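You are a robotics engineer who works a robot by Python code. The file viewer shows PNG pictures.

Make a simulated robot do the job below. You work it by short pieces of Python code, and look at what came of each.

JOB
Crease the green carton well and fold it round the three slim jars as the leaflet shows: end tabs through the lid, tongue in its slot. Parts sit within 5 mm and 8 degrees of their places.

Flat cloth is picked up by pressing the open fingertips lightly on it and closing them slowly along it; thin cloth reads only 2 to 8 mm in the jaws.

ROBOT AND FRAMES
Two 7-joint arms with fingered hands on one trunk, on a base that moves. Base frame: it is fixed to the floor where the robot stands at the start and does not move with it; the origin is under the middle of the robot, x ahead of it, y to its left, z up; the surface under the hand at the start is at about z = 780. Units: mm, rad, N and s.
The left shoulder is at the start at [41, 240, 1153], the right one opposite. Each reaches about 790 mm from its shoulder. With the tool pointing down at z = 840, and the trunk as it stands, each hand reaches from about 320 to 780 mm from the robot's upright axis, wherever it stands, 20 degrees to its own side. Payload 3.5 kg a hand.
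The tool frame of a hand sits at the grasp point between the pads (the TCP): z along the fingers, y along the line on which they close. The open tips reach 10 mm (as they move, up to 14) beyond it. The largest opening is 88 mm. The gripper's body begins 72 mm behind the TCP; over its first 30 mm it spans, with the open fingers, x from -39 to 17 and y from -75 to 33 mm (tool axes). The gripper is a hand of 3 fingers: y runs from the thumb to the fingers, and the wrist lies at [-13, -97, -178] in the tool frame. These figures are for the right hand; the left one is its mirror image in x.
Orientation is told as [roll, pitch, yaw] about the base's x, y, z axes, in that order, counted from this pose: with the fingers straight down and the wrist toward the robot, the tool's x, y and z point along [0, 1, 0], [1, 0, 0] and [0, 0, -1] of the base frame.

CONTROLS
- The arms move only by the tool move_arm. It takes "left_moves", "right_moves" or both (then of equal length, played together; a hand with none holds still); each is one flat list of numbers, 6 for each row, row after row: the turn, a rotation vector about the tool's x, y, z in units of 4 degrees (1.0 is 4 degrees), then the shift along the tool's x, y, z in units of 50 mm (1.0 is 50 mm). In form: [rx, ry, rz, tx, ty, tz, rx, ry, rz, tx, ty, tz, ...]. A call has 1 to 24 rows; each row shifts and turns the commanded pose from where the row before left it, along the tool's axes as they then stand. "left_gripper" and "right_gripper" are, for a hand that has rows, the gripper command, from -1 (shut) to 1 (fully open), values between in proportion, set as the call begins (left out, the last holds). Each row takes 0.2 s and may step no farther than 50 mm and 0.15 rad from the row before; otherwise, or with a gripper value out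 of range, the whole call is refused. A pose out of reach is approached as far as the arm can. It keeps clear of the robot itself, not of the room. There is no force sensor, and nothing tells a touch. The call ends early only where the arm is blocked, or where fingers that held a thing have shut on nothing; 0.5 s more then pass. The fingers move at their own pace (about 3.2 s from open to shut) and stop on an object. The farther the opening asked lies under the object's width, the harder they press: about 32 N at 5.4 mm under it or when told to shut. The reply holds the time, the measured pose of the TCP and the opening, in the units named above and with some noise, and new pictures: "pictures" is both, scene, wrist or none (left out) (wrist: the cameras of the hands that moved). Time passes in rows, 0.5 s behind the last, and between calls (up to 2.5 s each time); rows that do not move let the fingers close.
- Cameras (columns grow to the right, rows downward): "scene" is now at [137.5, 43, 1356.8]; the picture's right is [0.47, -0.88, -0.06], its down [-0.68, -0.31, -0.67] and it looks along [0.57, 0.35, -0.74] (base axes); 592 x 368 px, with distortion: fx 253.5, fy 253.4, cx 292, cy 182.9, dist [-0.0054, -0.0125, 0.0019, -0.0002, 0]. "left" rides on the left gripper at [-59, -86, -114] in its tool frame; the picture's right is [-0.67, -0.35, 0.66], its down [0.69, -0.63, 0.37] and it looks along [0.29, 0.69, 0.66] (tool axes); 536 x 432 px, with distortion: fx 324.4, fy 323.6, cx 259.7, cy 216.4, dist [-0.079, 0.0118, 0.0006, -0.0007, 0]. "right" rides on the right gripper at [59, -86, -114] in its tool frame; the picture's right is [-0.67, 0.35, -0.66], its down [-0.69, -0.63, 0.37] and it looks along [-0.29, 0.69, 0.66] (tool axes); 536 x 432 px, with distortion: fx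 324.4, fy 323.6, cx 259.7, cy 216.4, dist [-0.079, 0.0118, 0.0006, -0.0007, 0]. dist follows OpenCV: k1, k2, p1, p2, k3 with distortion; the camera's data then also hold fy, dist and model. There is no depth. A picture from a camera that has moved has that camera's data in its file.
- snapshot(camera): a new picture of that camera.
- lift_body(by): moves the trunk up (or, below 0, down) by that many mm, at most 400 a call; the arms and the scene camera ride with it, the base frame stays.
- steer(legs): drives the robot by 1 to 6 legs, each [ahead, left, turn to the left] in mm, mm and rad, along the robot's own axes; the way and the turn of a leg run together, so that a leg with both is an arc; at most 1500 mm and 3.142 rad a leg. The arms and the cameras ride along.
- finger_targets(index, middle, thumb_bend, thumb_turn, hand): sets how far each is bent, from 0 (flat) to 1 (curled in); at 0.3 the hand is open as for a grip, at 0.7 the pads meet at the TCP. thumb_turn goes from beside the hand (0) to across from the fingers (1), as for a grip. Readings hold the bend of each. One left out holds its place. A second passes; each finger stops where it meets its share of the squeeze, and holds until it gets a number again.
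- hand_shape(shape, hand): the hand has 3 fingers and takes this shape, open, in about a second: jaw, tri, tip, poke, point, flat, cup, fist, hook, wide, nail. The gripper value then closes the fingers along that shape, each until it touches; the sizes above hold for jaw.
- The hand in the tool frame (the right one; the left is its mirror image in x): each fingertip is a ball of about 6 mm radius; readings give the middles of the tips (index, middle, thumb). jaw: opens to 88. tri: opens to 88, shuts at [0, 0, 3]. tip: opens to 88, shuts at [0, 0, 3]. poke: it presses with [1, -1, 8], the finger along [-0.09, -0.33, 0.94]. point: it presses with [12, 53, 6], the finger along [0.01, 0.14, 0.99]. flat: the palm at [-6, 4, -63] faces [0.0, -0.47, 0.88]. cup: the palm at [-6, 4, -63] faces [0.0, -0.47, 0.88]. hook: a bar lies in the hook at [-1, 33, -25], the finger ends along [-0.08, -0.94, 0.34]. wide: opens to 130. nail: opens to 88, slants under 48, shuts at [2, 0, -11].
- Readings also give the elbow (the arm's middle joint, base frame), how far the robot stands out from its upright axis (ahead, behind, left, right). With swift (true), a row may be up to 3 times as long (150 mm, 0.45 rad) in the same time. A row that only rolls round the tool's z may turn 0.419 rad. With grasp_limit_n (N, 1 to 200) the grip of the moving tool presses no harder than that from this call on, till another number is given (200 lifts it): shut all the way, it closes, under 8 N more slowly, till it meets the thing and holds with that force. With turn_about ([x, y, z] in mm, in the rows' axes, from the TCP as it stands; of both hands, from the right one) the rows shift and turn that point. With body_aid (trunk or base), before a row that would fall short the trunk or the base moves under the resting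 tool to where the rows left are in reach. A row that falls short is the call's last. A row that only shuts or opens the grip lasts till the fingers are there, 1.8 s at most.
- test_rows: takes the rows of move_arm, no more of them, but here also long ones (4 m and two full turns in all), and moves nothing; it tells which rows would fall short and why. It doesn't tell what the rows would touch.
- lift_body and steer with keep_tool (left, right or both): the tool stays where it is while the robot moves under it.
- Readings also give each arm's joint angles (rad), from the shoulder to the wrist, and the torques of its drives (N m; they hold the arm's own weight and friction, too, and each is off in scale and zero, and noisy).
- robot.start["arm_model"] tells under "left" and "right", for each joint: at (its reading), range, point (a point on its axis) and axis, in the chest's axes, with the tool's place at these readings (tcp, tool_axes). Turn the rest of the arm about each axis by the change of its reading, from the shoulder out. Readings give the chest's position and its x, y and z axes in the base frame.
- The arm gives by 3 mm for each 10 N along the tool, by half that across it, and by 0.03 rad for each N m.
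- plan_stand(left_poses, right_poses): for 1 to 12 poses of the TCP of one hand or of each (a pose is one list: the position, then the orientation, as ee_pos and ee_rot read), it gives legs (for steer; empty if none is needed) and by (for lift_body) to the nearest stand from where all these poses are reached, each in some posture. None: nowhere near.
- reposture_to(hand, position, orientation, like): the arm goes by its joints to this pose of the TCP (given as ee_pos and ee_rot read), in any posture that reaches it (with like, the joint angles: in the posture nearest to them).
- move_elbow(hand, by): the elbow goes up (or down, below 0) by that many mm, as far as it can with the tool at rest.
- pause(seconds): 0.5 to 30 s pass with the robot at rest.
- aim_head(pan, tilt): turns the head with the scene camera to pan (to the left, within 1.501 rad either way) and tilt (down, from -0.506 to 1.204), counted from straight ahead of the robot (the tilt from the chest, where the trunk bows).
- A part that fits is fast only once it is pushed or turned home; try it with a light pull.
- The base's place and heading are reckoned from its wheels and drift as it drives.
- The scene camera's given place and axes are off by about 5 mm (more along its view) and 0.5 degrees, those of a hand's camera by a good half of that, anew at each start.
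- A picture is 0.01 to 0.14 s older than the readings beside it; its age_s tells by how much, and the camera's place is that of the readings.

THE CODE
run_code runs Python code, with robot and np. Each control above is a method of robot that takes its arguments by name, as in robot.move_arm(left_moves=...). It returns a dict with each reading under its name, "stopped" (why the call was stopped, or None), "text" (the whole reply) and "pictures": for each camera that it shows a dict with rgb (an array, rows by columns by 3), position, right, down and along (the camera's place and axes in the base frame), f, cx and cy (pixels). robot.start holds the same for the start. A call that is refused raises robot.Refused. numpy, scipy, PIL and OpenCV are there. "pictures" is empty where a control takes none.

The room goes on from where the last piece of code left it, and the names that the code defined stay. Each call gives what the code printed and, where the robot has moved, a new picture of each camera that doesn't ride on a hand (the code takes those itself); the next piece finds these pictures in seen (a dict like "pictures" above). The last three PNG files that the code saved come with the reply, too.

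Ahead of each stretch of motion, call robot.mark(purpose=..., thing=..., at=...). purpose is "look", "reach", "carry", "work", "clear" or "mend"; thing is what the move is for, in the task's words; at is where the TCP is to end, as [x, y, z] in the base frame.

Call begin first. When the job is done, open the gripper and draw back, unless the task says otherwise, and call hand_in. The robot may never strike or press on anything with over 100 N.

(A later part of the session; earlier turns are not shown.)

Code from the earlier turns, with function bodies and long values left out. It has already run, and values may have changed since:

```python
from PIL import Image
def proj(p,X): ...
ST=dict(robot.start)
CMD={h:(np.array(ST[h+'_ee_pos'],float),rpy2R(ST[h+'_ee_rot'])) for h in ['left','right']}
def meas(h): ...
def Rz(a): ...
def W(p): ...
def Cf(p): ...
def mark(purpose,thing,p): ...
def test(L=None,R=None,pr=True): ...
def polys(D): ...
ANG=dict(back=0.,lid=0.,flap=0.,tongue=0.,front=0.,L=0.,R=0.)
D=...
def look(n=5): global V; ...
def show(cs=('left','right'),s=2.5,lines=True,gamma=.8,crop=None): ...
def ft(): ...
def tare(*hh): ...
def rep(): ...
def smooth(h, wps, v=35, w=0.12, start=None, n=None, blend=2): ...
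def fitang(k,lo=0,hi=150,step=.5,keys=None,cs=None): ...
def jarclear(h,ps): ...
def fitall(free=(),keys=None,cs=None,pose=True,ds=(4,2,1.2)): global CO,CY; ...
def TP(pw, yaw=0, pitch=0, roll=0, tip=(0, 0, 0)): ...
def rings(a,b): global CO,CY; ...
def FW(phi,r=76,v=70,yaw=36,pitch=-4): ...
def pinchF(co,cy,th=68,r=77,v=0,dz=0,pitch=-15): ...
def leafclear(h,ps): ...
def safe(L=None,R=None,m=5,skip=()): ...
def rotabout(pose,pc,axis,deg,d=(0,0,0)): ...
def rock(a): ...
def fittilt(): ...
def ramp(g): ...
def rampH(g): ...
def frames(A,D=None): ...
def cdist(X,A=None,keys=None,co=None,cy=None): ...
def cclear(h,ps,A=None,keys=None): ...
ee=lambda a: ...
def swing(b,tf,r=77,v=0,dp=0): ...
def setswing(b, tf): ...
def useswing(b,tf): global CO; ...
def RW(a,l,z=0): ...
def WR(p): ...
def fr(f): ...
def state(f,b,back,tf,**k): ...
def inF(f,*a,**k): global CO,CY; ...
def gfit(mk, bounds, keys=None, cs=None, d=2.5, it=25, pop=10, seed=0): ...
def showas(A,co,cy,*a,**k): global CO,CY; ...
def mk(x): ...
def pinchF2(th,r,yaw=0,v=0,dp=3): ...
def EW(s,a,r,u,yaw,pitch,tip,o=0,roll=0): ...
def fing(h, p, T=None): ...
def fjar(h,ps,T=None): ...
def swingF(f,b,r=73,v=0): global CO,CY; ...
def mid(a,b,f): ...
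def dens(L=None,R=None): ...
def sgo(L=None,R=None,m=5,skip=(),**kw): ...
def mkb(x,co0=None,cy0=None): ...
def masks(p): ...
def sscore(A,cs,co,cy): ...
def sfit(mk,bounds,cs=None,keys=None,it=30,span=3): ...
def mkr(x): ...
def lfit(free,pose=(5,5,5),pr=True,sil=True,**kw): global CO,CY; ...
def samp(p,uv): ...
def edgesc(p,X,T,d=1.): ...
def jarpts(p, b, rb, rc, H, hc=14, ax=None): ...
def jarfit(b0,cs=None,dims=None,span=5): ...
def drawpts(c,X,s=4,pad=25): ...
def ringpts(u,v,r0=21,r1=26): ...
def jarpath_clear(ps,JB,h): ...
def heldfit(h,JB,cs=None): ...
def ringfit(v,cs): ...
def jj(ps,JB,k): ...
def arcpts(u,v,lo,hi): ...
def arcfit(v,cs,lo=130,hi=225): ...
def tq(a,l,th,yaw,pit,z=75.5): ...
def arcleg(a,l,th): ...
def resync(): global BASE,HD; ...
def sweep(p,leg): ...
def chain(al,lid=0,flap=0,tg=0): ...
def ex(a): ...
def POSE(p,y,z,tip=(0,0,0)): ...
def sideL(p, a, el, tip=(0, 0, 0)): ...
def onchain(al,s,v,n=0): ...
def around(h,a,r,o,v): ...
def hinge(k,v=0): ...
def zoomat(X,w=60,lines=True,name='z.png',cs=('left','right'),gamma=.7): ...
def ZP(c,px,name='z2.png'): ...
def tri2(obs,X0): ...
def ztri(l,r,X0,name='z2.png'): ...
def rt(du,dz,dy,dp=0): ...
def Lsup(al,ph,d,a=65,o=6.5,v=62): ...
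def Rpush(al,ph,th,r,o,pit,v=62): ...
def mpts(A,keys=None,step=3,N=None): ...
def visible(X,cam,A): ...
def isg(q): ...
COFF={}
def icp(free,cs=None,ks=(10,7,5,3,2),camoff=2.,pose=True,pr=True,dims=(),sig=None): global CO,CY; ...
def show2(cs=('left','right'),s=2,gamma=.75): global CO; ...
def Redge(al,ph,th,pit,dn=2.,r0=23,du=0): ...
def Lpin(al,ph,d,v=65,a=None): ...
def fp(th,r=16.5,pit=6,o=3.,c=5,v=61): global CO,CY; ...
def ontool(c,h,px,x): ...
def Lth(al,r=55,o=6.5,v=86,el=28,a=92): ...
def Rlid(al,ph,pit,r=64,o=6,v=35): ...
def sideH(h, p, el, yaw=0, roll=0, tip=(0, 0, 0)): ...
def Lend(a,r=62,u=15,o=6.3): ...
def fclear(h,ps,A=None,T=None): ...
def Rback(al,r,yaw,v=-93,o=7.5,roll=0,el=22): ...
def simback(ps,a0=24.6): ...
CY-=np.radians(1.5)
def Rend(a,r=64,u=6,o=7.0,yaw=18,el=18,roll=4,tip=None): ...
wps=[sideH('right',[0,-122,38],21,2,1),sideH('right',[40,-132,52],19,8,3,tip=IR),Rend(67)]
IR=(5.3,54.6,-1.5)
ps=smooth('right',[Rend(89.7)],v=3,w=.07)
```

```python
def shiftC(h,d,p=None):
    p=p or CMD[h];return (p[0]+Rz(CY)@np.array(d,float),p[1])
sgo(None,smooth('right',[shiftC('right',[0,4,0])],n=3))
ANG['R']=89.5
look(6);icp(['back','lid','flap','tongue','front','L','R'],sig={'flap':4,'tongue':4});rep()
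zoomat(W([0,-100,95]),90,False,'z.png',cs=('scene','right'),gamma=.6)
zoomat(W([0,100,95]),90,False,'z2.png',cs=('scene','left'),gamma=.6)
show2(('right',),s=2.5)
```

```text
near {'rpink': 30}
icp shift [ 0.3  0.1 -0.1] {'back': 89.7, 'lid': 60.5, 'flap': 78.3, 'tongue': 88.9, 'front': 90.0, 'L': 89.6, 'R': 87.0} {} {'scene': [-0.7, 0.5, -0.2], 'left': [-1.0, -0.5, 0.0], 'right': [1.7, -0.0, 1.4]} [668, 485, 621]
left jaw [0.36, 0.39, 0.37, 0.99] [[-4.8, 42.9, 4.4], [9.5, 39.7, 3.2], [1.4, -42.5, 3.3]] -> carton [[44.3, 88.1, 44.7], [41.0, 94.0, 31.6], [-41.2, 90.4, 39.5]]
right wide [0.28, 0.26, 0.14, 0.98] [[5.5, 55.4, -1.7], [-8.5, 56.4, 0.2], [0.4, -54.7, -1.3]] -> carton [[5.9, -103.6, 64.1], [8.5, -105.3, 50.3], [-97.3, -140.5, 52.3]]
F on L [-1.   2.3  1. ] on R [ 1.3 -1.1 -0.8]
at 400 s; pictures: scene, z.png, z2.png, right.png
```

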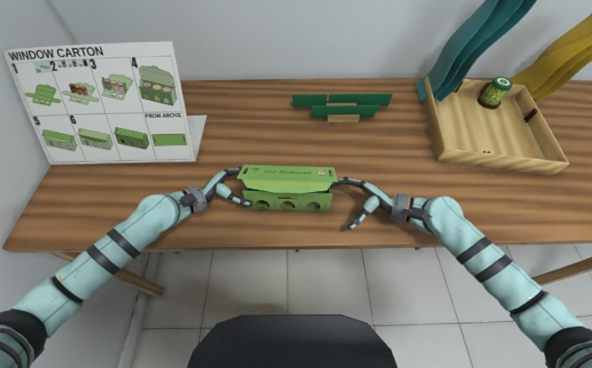

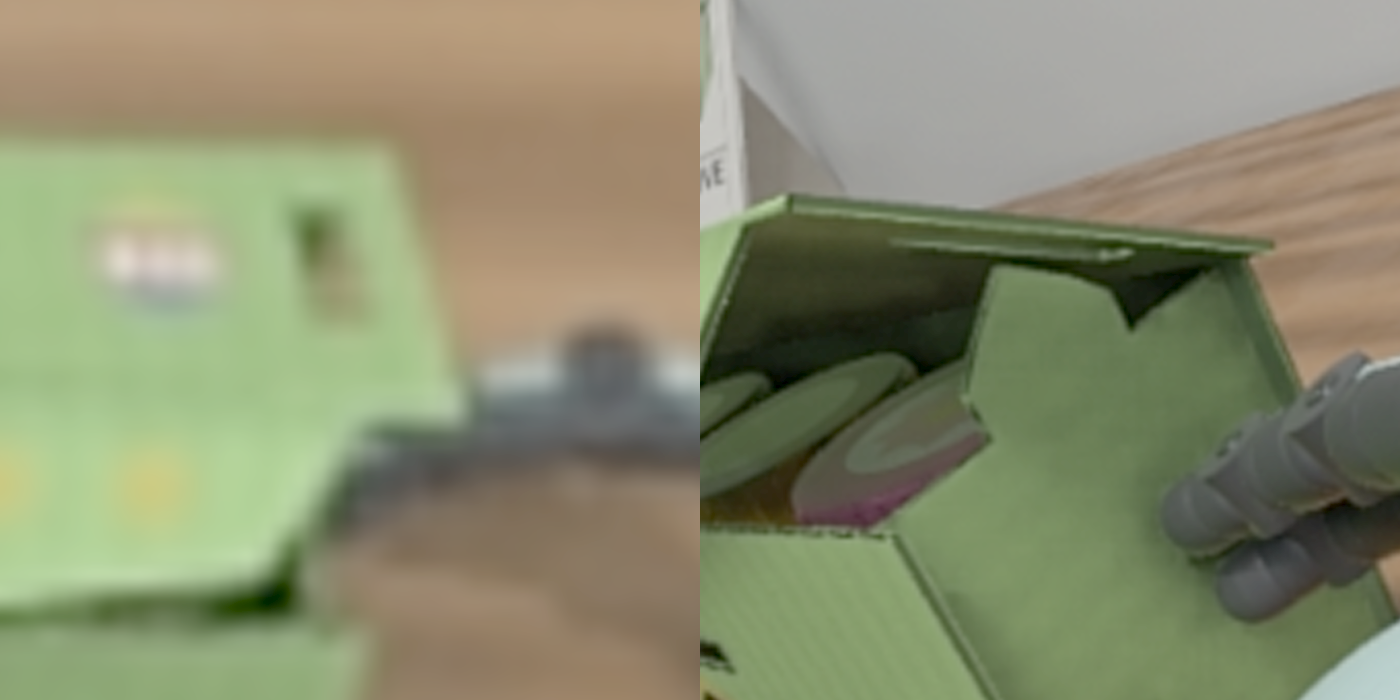

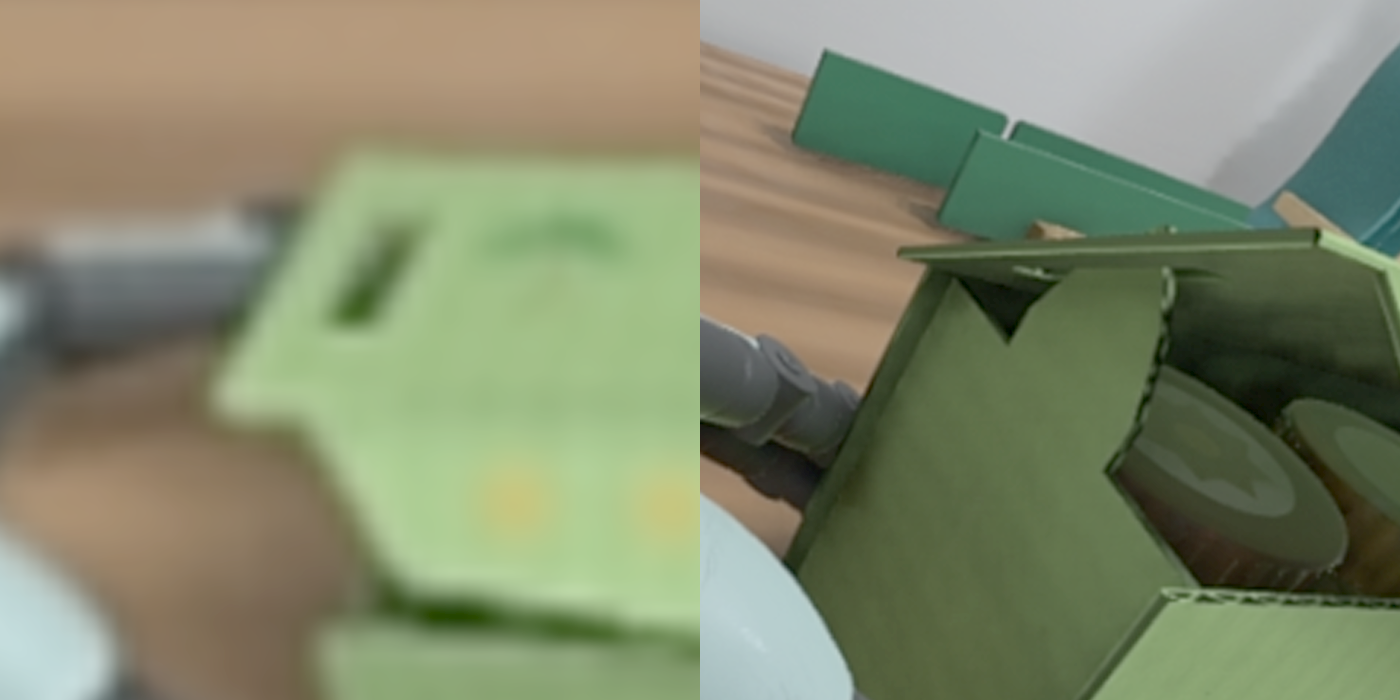

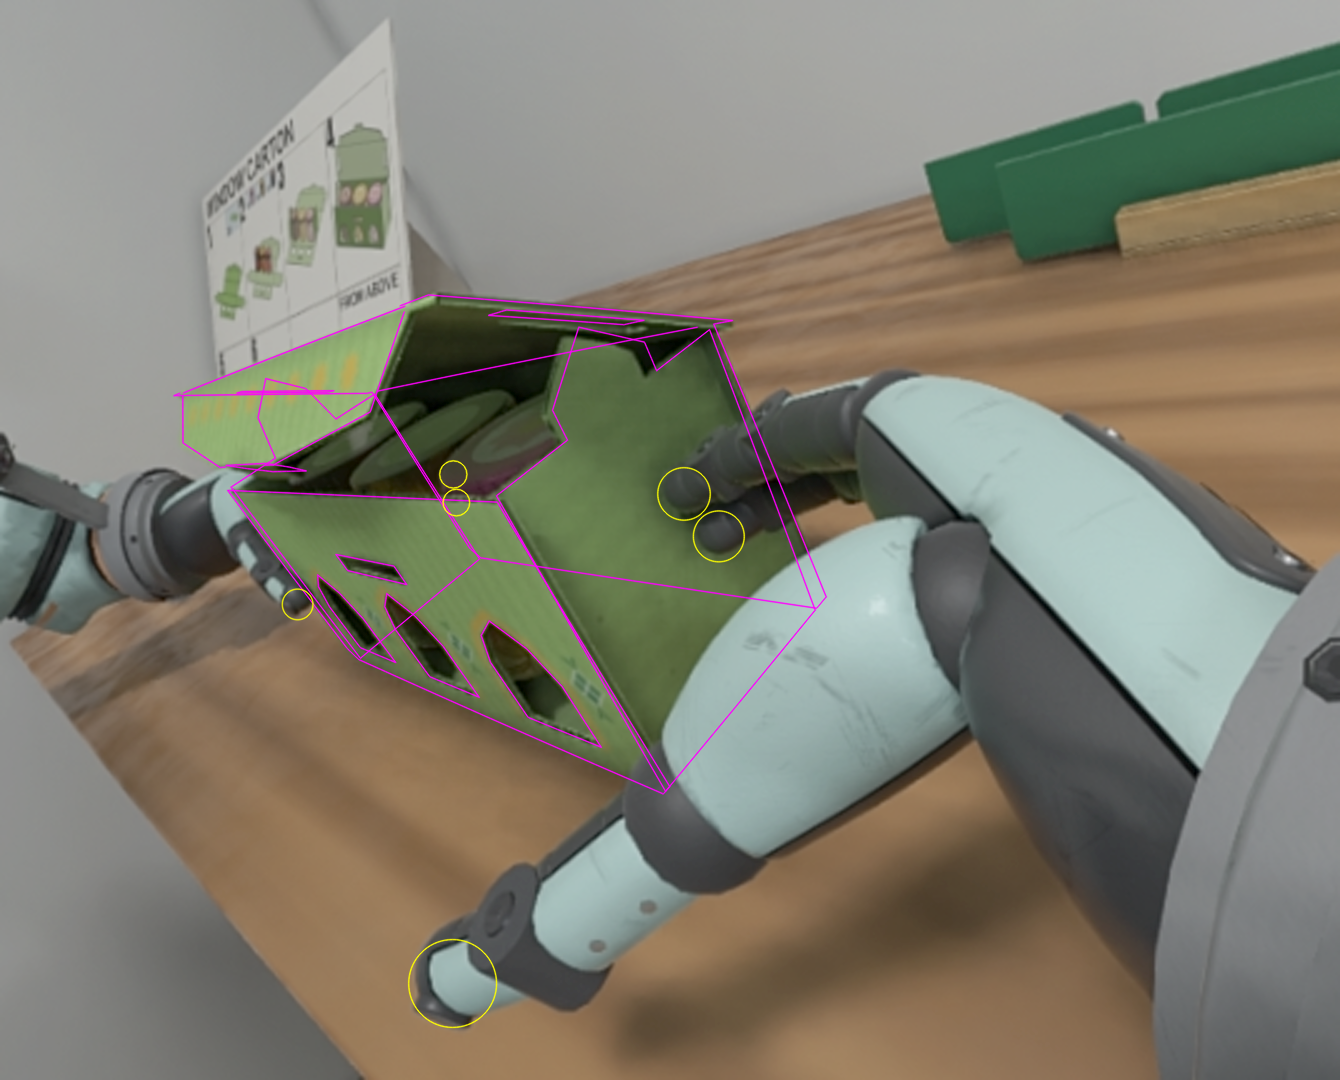

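```python
ANG['R']=89.5
TT=np.array([[5,20.5,4],[-9,20.5,4],[0,-21,4.]])
def Rcl(ph,r=57,o=7.3,v=-12,psi=40,th=36,T=None):
    T=TT if T is None else T
    P,A=chain(ANG['back'],ph);e=np.radians(th-(180-A[1]));y=np.array([np.cos(e),0,np.sin(e)]);s=np.radians(psi)
    z=np.cos(s)*np.array([np.sin(e),0,-np.cos(e)])+np.sin(s)*np.array([0,1.,0])
    return POSE(around(P[1],A[1],r,o,v),y,z,T[1])
def rel(p,ph,T=None):
    T=TT if T is None else np.array(T);X=Cf(p[0]+T@p[1].T);P,A=chain(ANG['back'],ph,ANG['flap'],ANG['tongue'])
    f=lambda x,i:[round(float(q),1) for q in ((x-P[i])@ex(A[i]),(x-P[i])@ex(A[i]-90),x[1])]
    return dict(index=f(X[0],1),middle=f(X[1],1),thumb=f(X[2],2))
for psi,th,r in((40,44,56),(30,42,56),(20,40,56)):
    print(psi,rel(Rcl(90.3,r,psi=psi,th=th),90.3))
    wps=[shiftC('right',[0,-22,4]),sideH('right',[-35,-135,135],30,8,5),Rcl(60.5,r,28,v=-30,psi=psi+4,th=th),Rcl(60.5,r,11,psi=psi,th=th)]
    ps=smooth('right',wps,v=28,w=.12);ps2=[Rcl(a,r,psi=psi,th=th) for a in np.linspace(61,90.3,6)]
    print(len(ps),fclear('right',smooth('right',wps,v=3,w=.03)[6:]),fclear('right',smooth('right',wps,v=3,w=.03)[12:],T=TT),cclear('right',ps),safe(None,ps+ps2,0))
    test(None,ps+ps2)
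for ph in (61,65,68,70,75,80,85,88,90.3): print(ph,chain(ANG['back'],ph,ANG['flap'],ANG['tongue'])[0][-1].round(1))
```

```text
40 {'index': [62.3, 13.8, -1.3], 'middle': [56.0, 7.3, -12.0], 'thumb': [20.0, 10.8, -5.1]}
10 {'R': (16, 0, 0), 'lid': (9, 13, 0)} {'lid': (4, 66, 5), 'flap': (4, 66, 10), 'R': (17, 32, 5), 'tongue': (9, 66, 10)} {} {}
every row is in reach
right fingertips at the last pose, as now bent (base frame): [[372.0, 313.0, 910.0], [381.0, 306.0, 903.0], [298.0, 294.0, 831.0]]
30 {'index': [60.7, 12.5, 0.1], 'middle': [56.0, 7.3, -12.0], 'thumb': [19.7, 10.9, -4.2]}
10 {'R': (16, 0, 0), 'lid': (9, 13, 0)} {'lid': (4, 67, 5), 'flap': (5, 67, 10), 'R': (17, 32, 5), 'tongue': (10, 67, 10)} {} {}
every row is in reach
right fingertips at the last pose, as now bent (base frame): [[373.0, 316.0, 908.0], [382.0, 306.0, 902.0], [296.0, 295.0, 832.0]]
20 {'index': [59.1, 11.0, 1.2], 'middle': [56.0, 7.3, -12.0], 'thumb': [19.6, 10.8, -3.5]}
12 {'R': (16, 0, 0), 'lid': (9, 13, 0)} {'lid': (4, 67, 5), 'flap': (4, 67, 10), 'R': (17, 31, 5), 'tongue': (10, 67, 10)} {} {}
every row is in reach
right fingertips at the last pose, as now bent (base frame): [[375.0, 318.0, 906.0], [383.0, 307.0, 902.0], [295.0, 296.0, 833.0]]
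61 [-38.7   0.   97.4]
65 [-39.    0.   92.1]
68 [-39.    0.   88.2]
70 [-38.9   0.   85.5]
75 [-38.3   0.   79. ]
80 [-37.1   0.   72.5]
85 [-35.3   0.   66.2]
88 [-34.    0.   62.5]
90.3 [-32.8   0.   59.7]
at 400 s; pictures: scene
```

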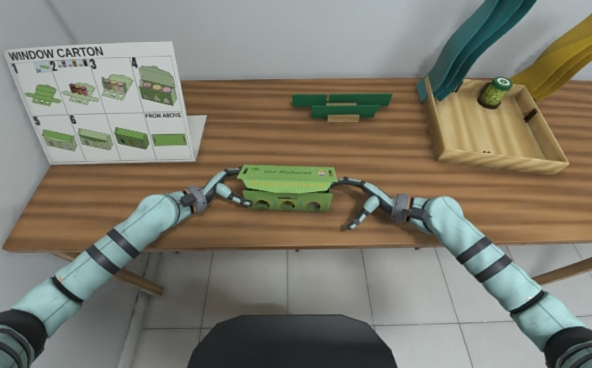

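```python
KW=dict(psi=30,th=42)
wps=[shiftC('right',[0,-22,4]),sideH('right',[-35,-135,135],30,8,5),Rcl(60.5,56,30,v=-32,psi=34,th=42),Rcl(60.5,57,12,**KW)]
ps=smooth('right',wps,v=22,w=.1)
mark('reach','lid of the green carton',ps[-1][0])
sgo(None,ps,gr=-0.55,grasp_limit_n=20)
look(6);icp(['back','lid','flap','tongue','front','L','R'],sig={'flap':4,'tongue':4,'R':2});ft();print(ST['right_opening'],rel(meas('right'),ANG['lid'],ST['right_fingertips']))
show2(('left','right'),s=2.2)
zoomat(W([0,-100,95]),90,False,'z.png',cs=('scene','right'),gamma=.6)
```

```text
near {'rpink': 39}
icp shift [ 0.2 -0.8  0.2] {'back': 89.7, 'lid': 60.5, 'flap': 77.5, 'tongue': 89.4, 'front': 90.1, 'L': 89.4, 'R': 87.3} {} {'scene': [-0.8, 0.5, -0.3], 'left': [-0.6, -1.4, -0.1], 'right': [1.3, 0.9, 1.0]} [415, 484, 435]
left jaw [0.34, 0.39, 0.37, 0.98] [[-5.1, 44.2, 4.3], [9.5, 39.7, 3.2], [-0.2, -42.8, 2.6]] -> carton [[45.8, 88.6, 44.9], [41.2, 94.6, 31.5], [-41.3, 91.1, 41.0]]
right wide [0.57, 0.57, 0.56, 1.0] [[4.9, 19.6, 2.9], [-9.5, 20.3, 3.2], [-0.1, -21.9, 2.0]] -> carton [[-10.6, -1.1, 137.5], [-8.3, -13.4, 130.3], [-50.7, -5.7, 126.9]]
30.4 {'index': [64.3, 18.2, -1.1], 'middle': [58.8, 13.1, -13.4], 'thumb': [14.8, 15.9, -5.7]}
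at 403 s; pictures: scene, left.png, right.png, z.png
```

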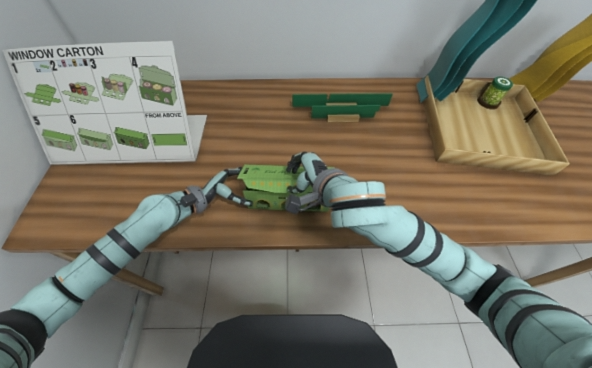

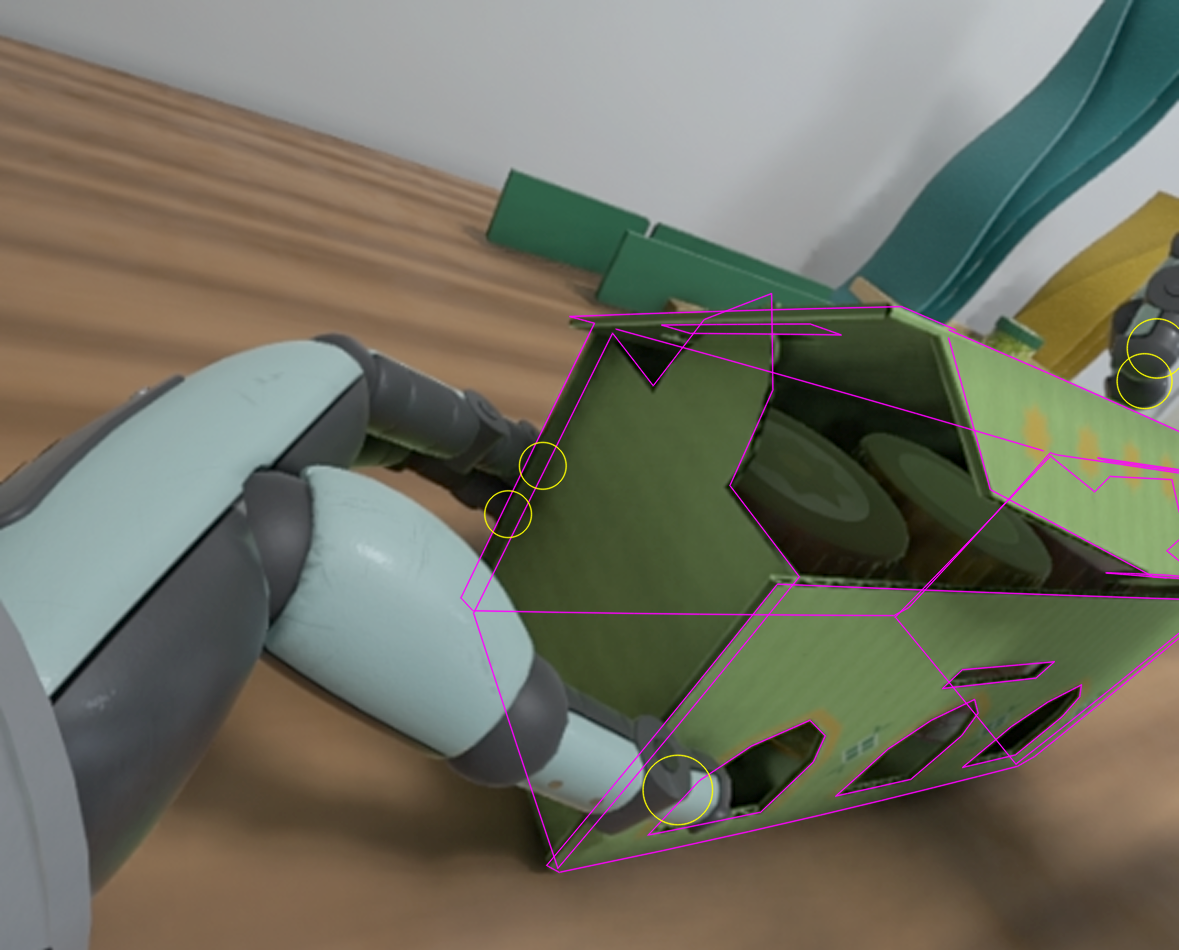

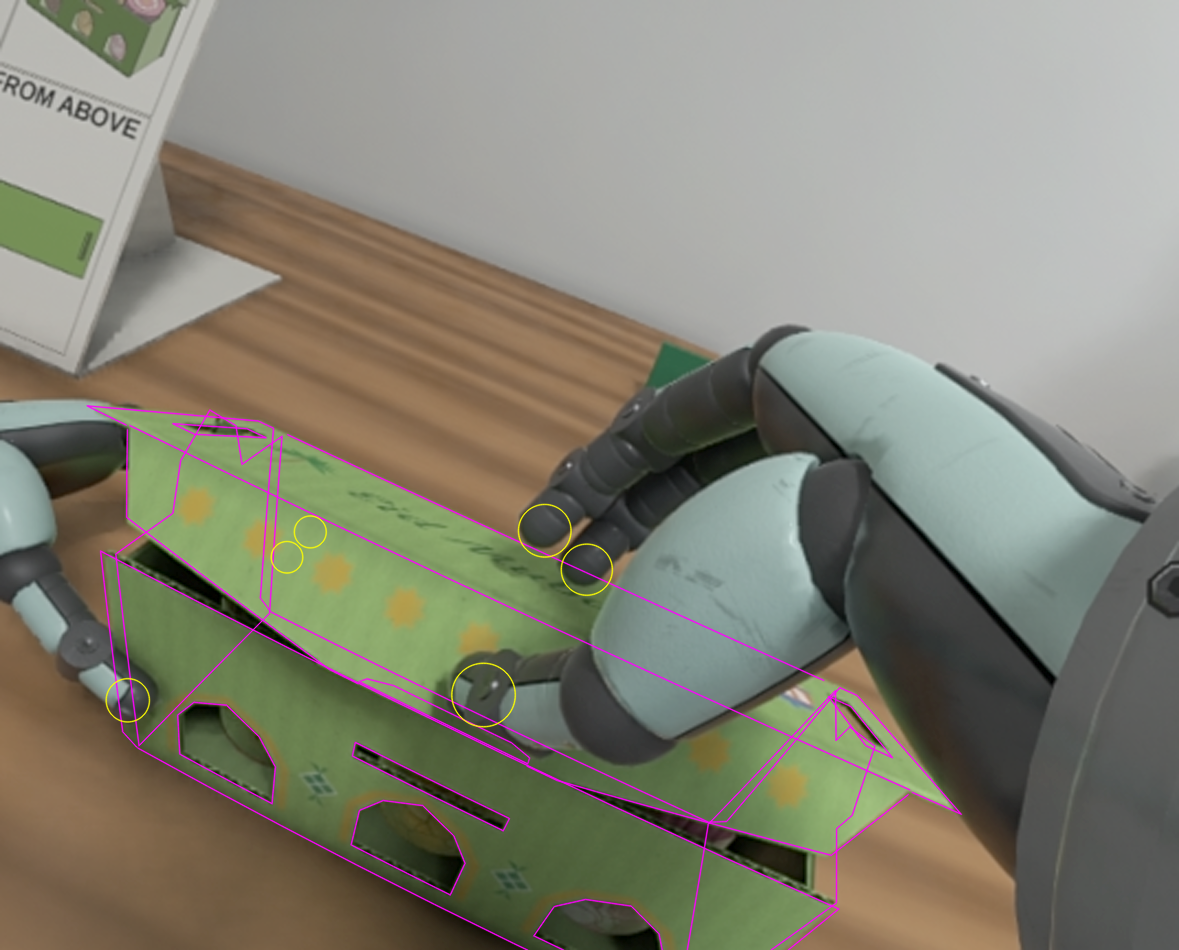

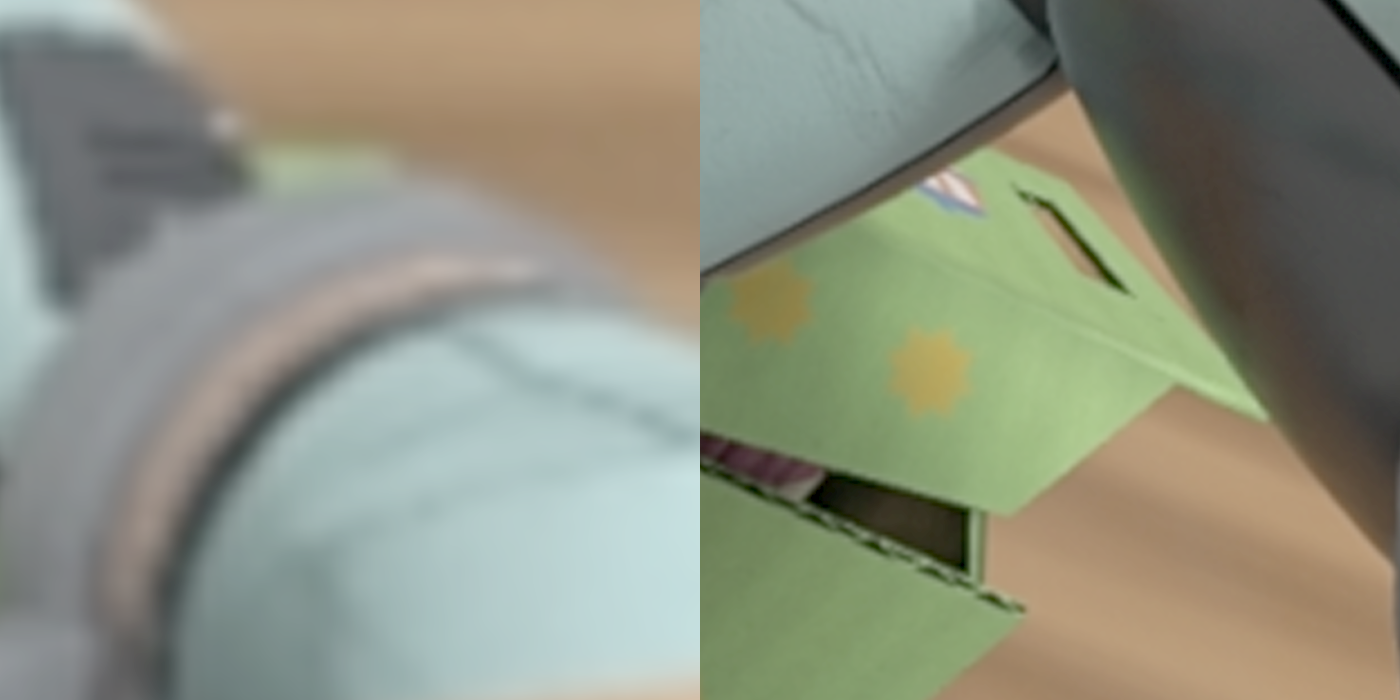

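```python
ANG['R']=89.5;TT=np.array(ST['right_fingertips'])
mark('work','lid of the green carton',Rcl(90.3,56,7,**KW)[0]);tare()
sgo(None,smooth('right',[Rcl(61,56.5,7,**KW),Rcl(68.5,56,7,**KW)],v=4,w=.05))
ANG['lid']=68
look(6);icp(['back','lid','flap','tongue','front','L'],sig={'flap':4,'tongue':4});rep();print(rel(meas('right'),ANG['lid'],ST['right_fingertips']))
show2(('right',),s=2.2)
zoomat(W([-38,20,85]),80,False,'z.png',gamma=.6)
zoomat(W([0,-100,95]),90,False,'z2.png',cs=('right',),gamma=.6)
```

```text
icp shift [-0.   0.4  0.1] {'back': 90.0, 'lid': 68.1, 'flap': 76.5, 'tongue': 89.4, 'front': 90.1, 'L': 89.9} {} {'scene': [-0.9, 0.3, -0.3], 'left': [-0.7, -1.3, 0.2], 'right': [1.5, 1.1, 0.0]} [475, 483, 420]
left jaw [0.34, 0.39, 0.37, 0.98] [[-5.1, 44.2, 4.3], [9.5, 39.7, 3.2], [-0.2, -42.8, 2.6]] -> carton [[45.9, 88.2, 44.8], [41.3, 94.2, 31.4], [-41.1, 90.8, 41.1]]
right wide [0.57, 0.57, 0.56, 1.0] [[4.9, 19.6, 2.9], [-9.5, 20.3, 3.2], [-0.1, -21.9, 2.0]] -> carton [[-16.5, -1.0, 123.2], [-13.3, -13.4, 116.5], [-54.9, -6.0, 107.4]]
F on L [-0.  -0.2  0.5] on R [ 1.3  1.1 -0.5]
{'index': [61.1, 11.6, -1.0], 'middle': [55.5, 6.6, -13.4], 'thumb': [20.5, 11.1, -6.0]}
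at 405 s; pictures: scene, right.png, z.png, z2.png
```

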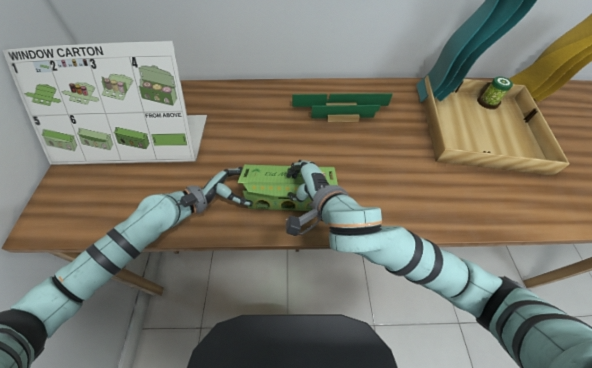

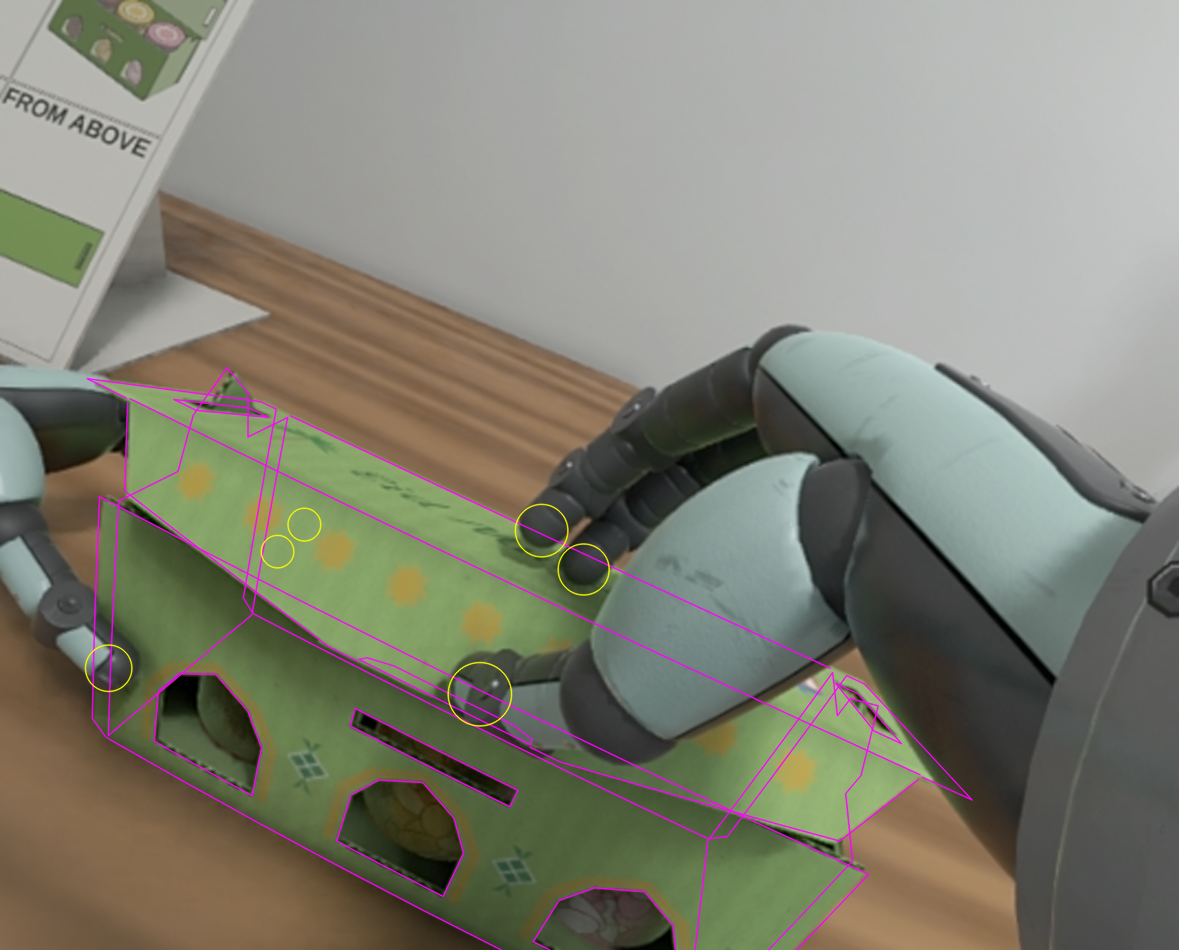

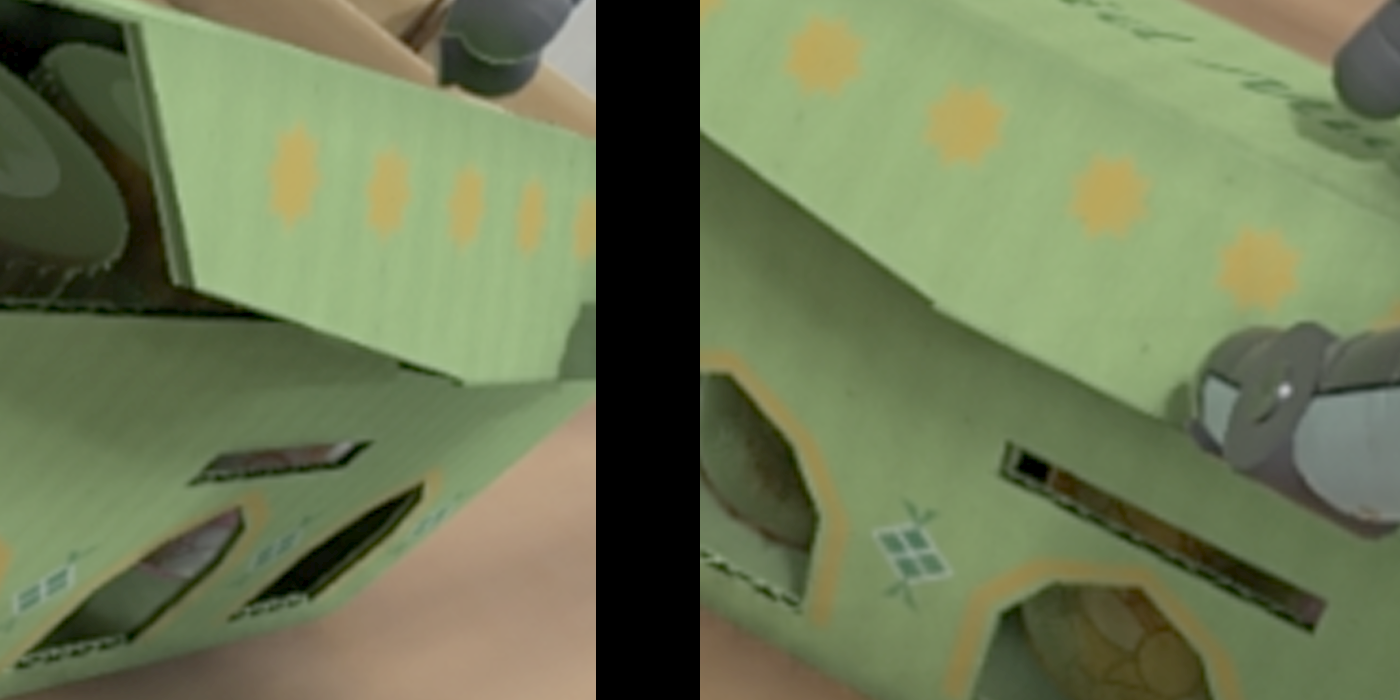

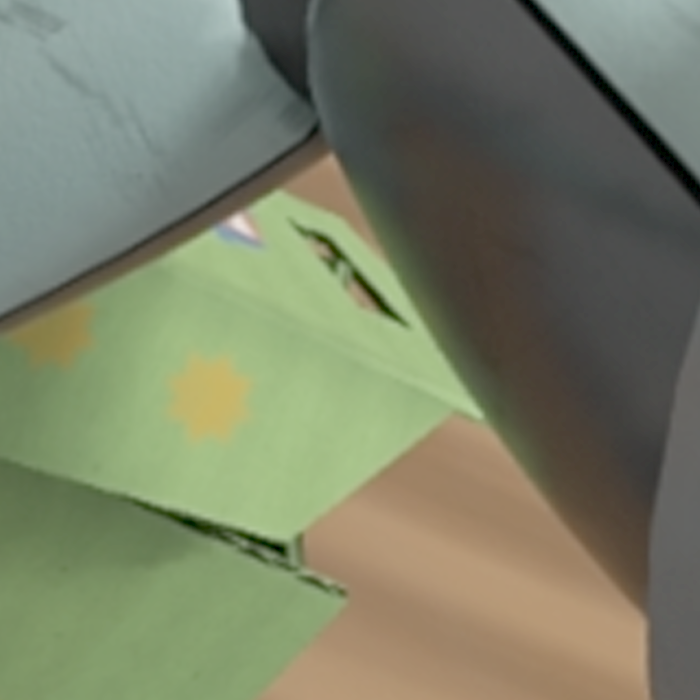

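```python
def enh(c,box,s=8,name='e.png',lines=False,lo=2,hi=98):
    p=V[c];x0,y0,x1,y1=box;im=np.array(Image.fromarray(np.clip(p['rgb'],0,255).astype(np.uint8)).crop(box).resize(((x1-x0)*s,(y1-y0)*s),Image.BICUBIC)).astype(float)
    a,b=np.percentile(im[...,1],[lo,hi]);im=np.clip((im-a*.8)/(b-a*.8),0,1)*255
    I=Image.fromarray(im.astype(np.uint8));J=I.copy()
    from PIL import ImageDraw
    d=ImageDraw.Draw(J);F=frames(ANG);PL=polys(D)
    for k in ('tongue','flap','front'):
        o,e,t=F[k]
        for pl in PL[k]:
            X=np.array([o+e*r+t*w for r,w in pl])+COFF[c];uv=(proj(p,W(X))+.5-[x0,y0])*s;d.line([tuple(q) for q in uv],fill={'tongue':(255,0,0),'flap':(255,0,255),'front':(0,0,255)}[k])
    Image.fromarray(np.vstack([np.array(I),np.array(J)])).save(name)
look(10);enh('left',(420,255,536,320),10,lo=10,hi=75)
print(chain(ANG['back'],ANG['lid'],ANG['flap'],ANG['tongue'])[0][-1].round(1),Cf(V['left']['position']))
```

```text
[-40.4   0.   87.8] [-85.096 176.861 137.014]
at 405 s; pictures: e.png
```

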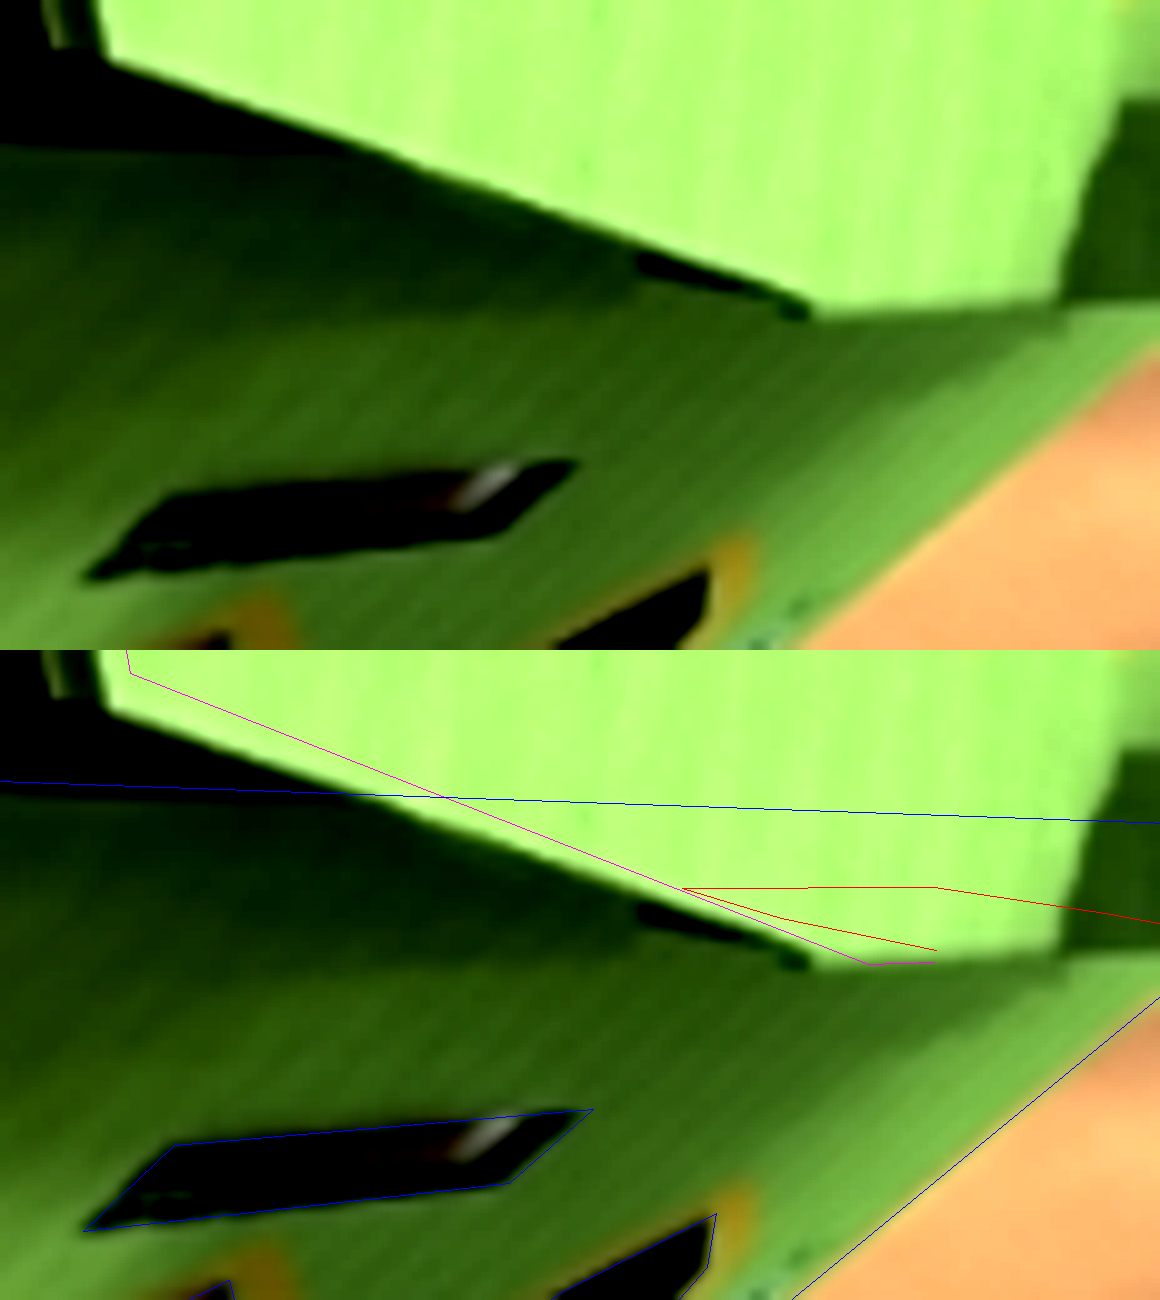

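```python
sgo(None,smooth('right',[Rcl(a,56,7,**KW) for a in (75,82,90.3)],v=5,w=.06))
ANG['lid']=89.5
look(8);lfit({'lid':(82,93),'flap':(60,90)},pose=(2,2,1));icp(['back','lid','flap','front'],sig={'flap':4,'tongue':4});rep();print(rel(meas('right'),ANG['lid'],ST['right_fingertips']))
show(('left','right'),s=2.2,lines=False)
enh('left',(400,275,516,340),10,lo=5,hi=85)
```

```text
shift [2.  0.4] yaw 0.8 {'lid': 88.5, 'flap': 67.8} score 31284
icp shift [-1.7 -1.  -0.8] {'back': 89.7, 'lid': 89.2, 'flap': 71.0, 'front': 90.5} {} {'scene': [-0.5, 0.6, -0.3], 'left': [-0.8, -1.5, -0.2], 'right': [1.3, 0.9, 0.9]} [500, 431, 399]
left jaw [0.34, 0.39, 0.37, 0.99] [[-5.1, 44.2, 4.3], [9.5, 39.7, 3.2], [-0.2, -42.8, 2.6]] -> carton [[45.5, 88.8, 44.9], [40.9, 94.8, 31.5], [-41.5, 91.4, 41.2]]
right wide [0.57, 0.55, 0.56, 1.0] [[4.9, 19.6, 2.9], [-8.7, 22.2, 3.0], [-0.1, -21.9, 2.0]] -> carton [[-26.9, -0.9, 101.3], [-20.3, -12.6, 97.9], [-56.4, -5.8, 72.0]]
F on L [-0.7  0.   1.1] on R [4.7 5.  1.6]
{'index': [63.4, 10.4, -0.9], 'middle': [56.7, 7.2, -12.6], 'thumb': [23.9, 9.8, -5.8]}
at 407 s; pictures: scene, left.png, right.png, e.png
```

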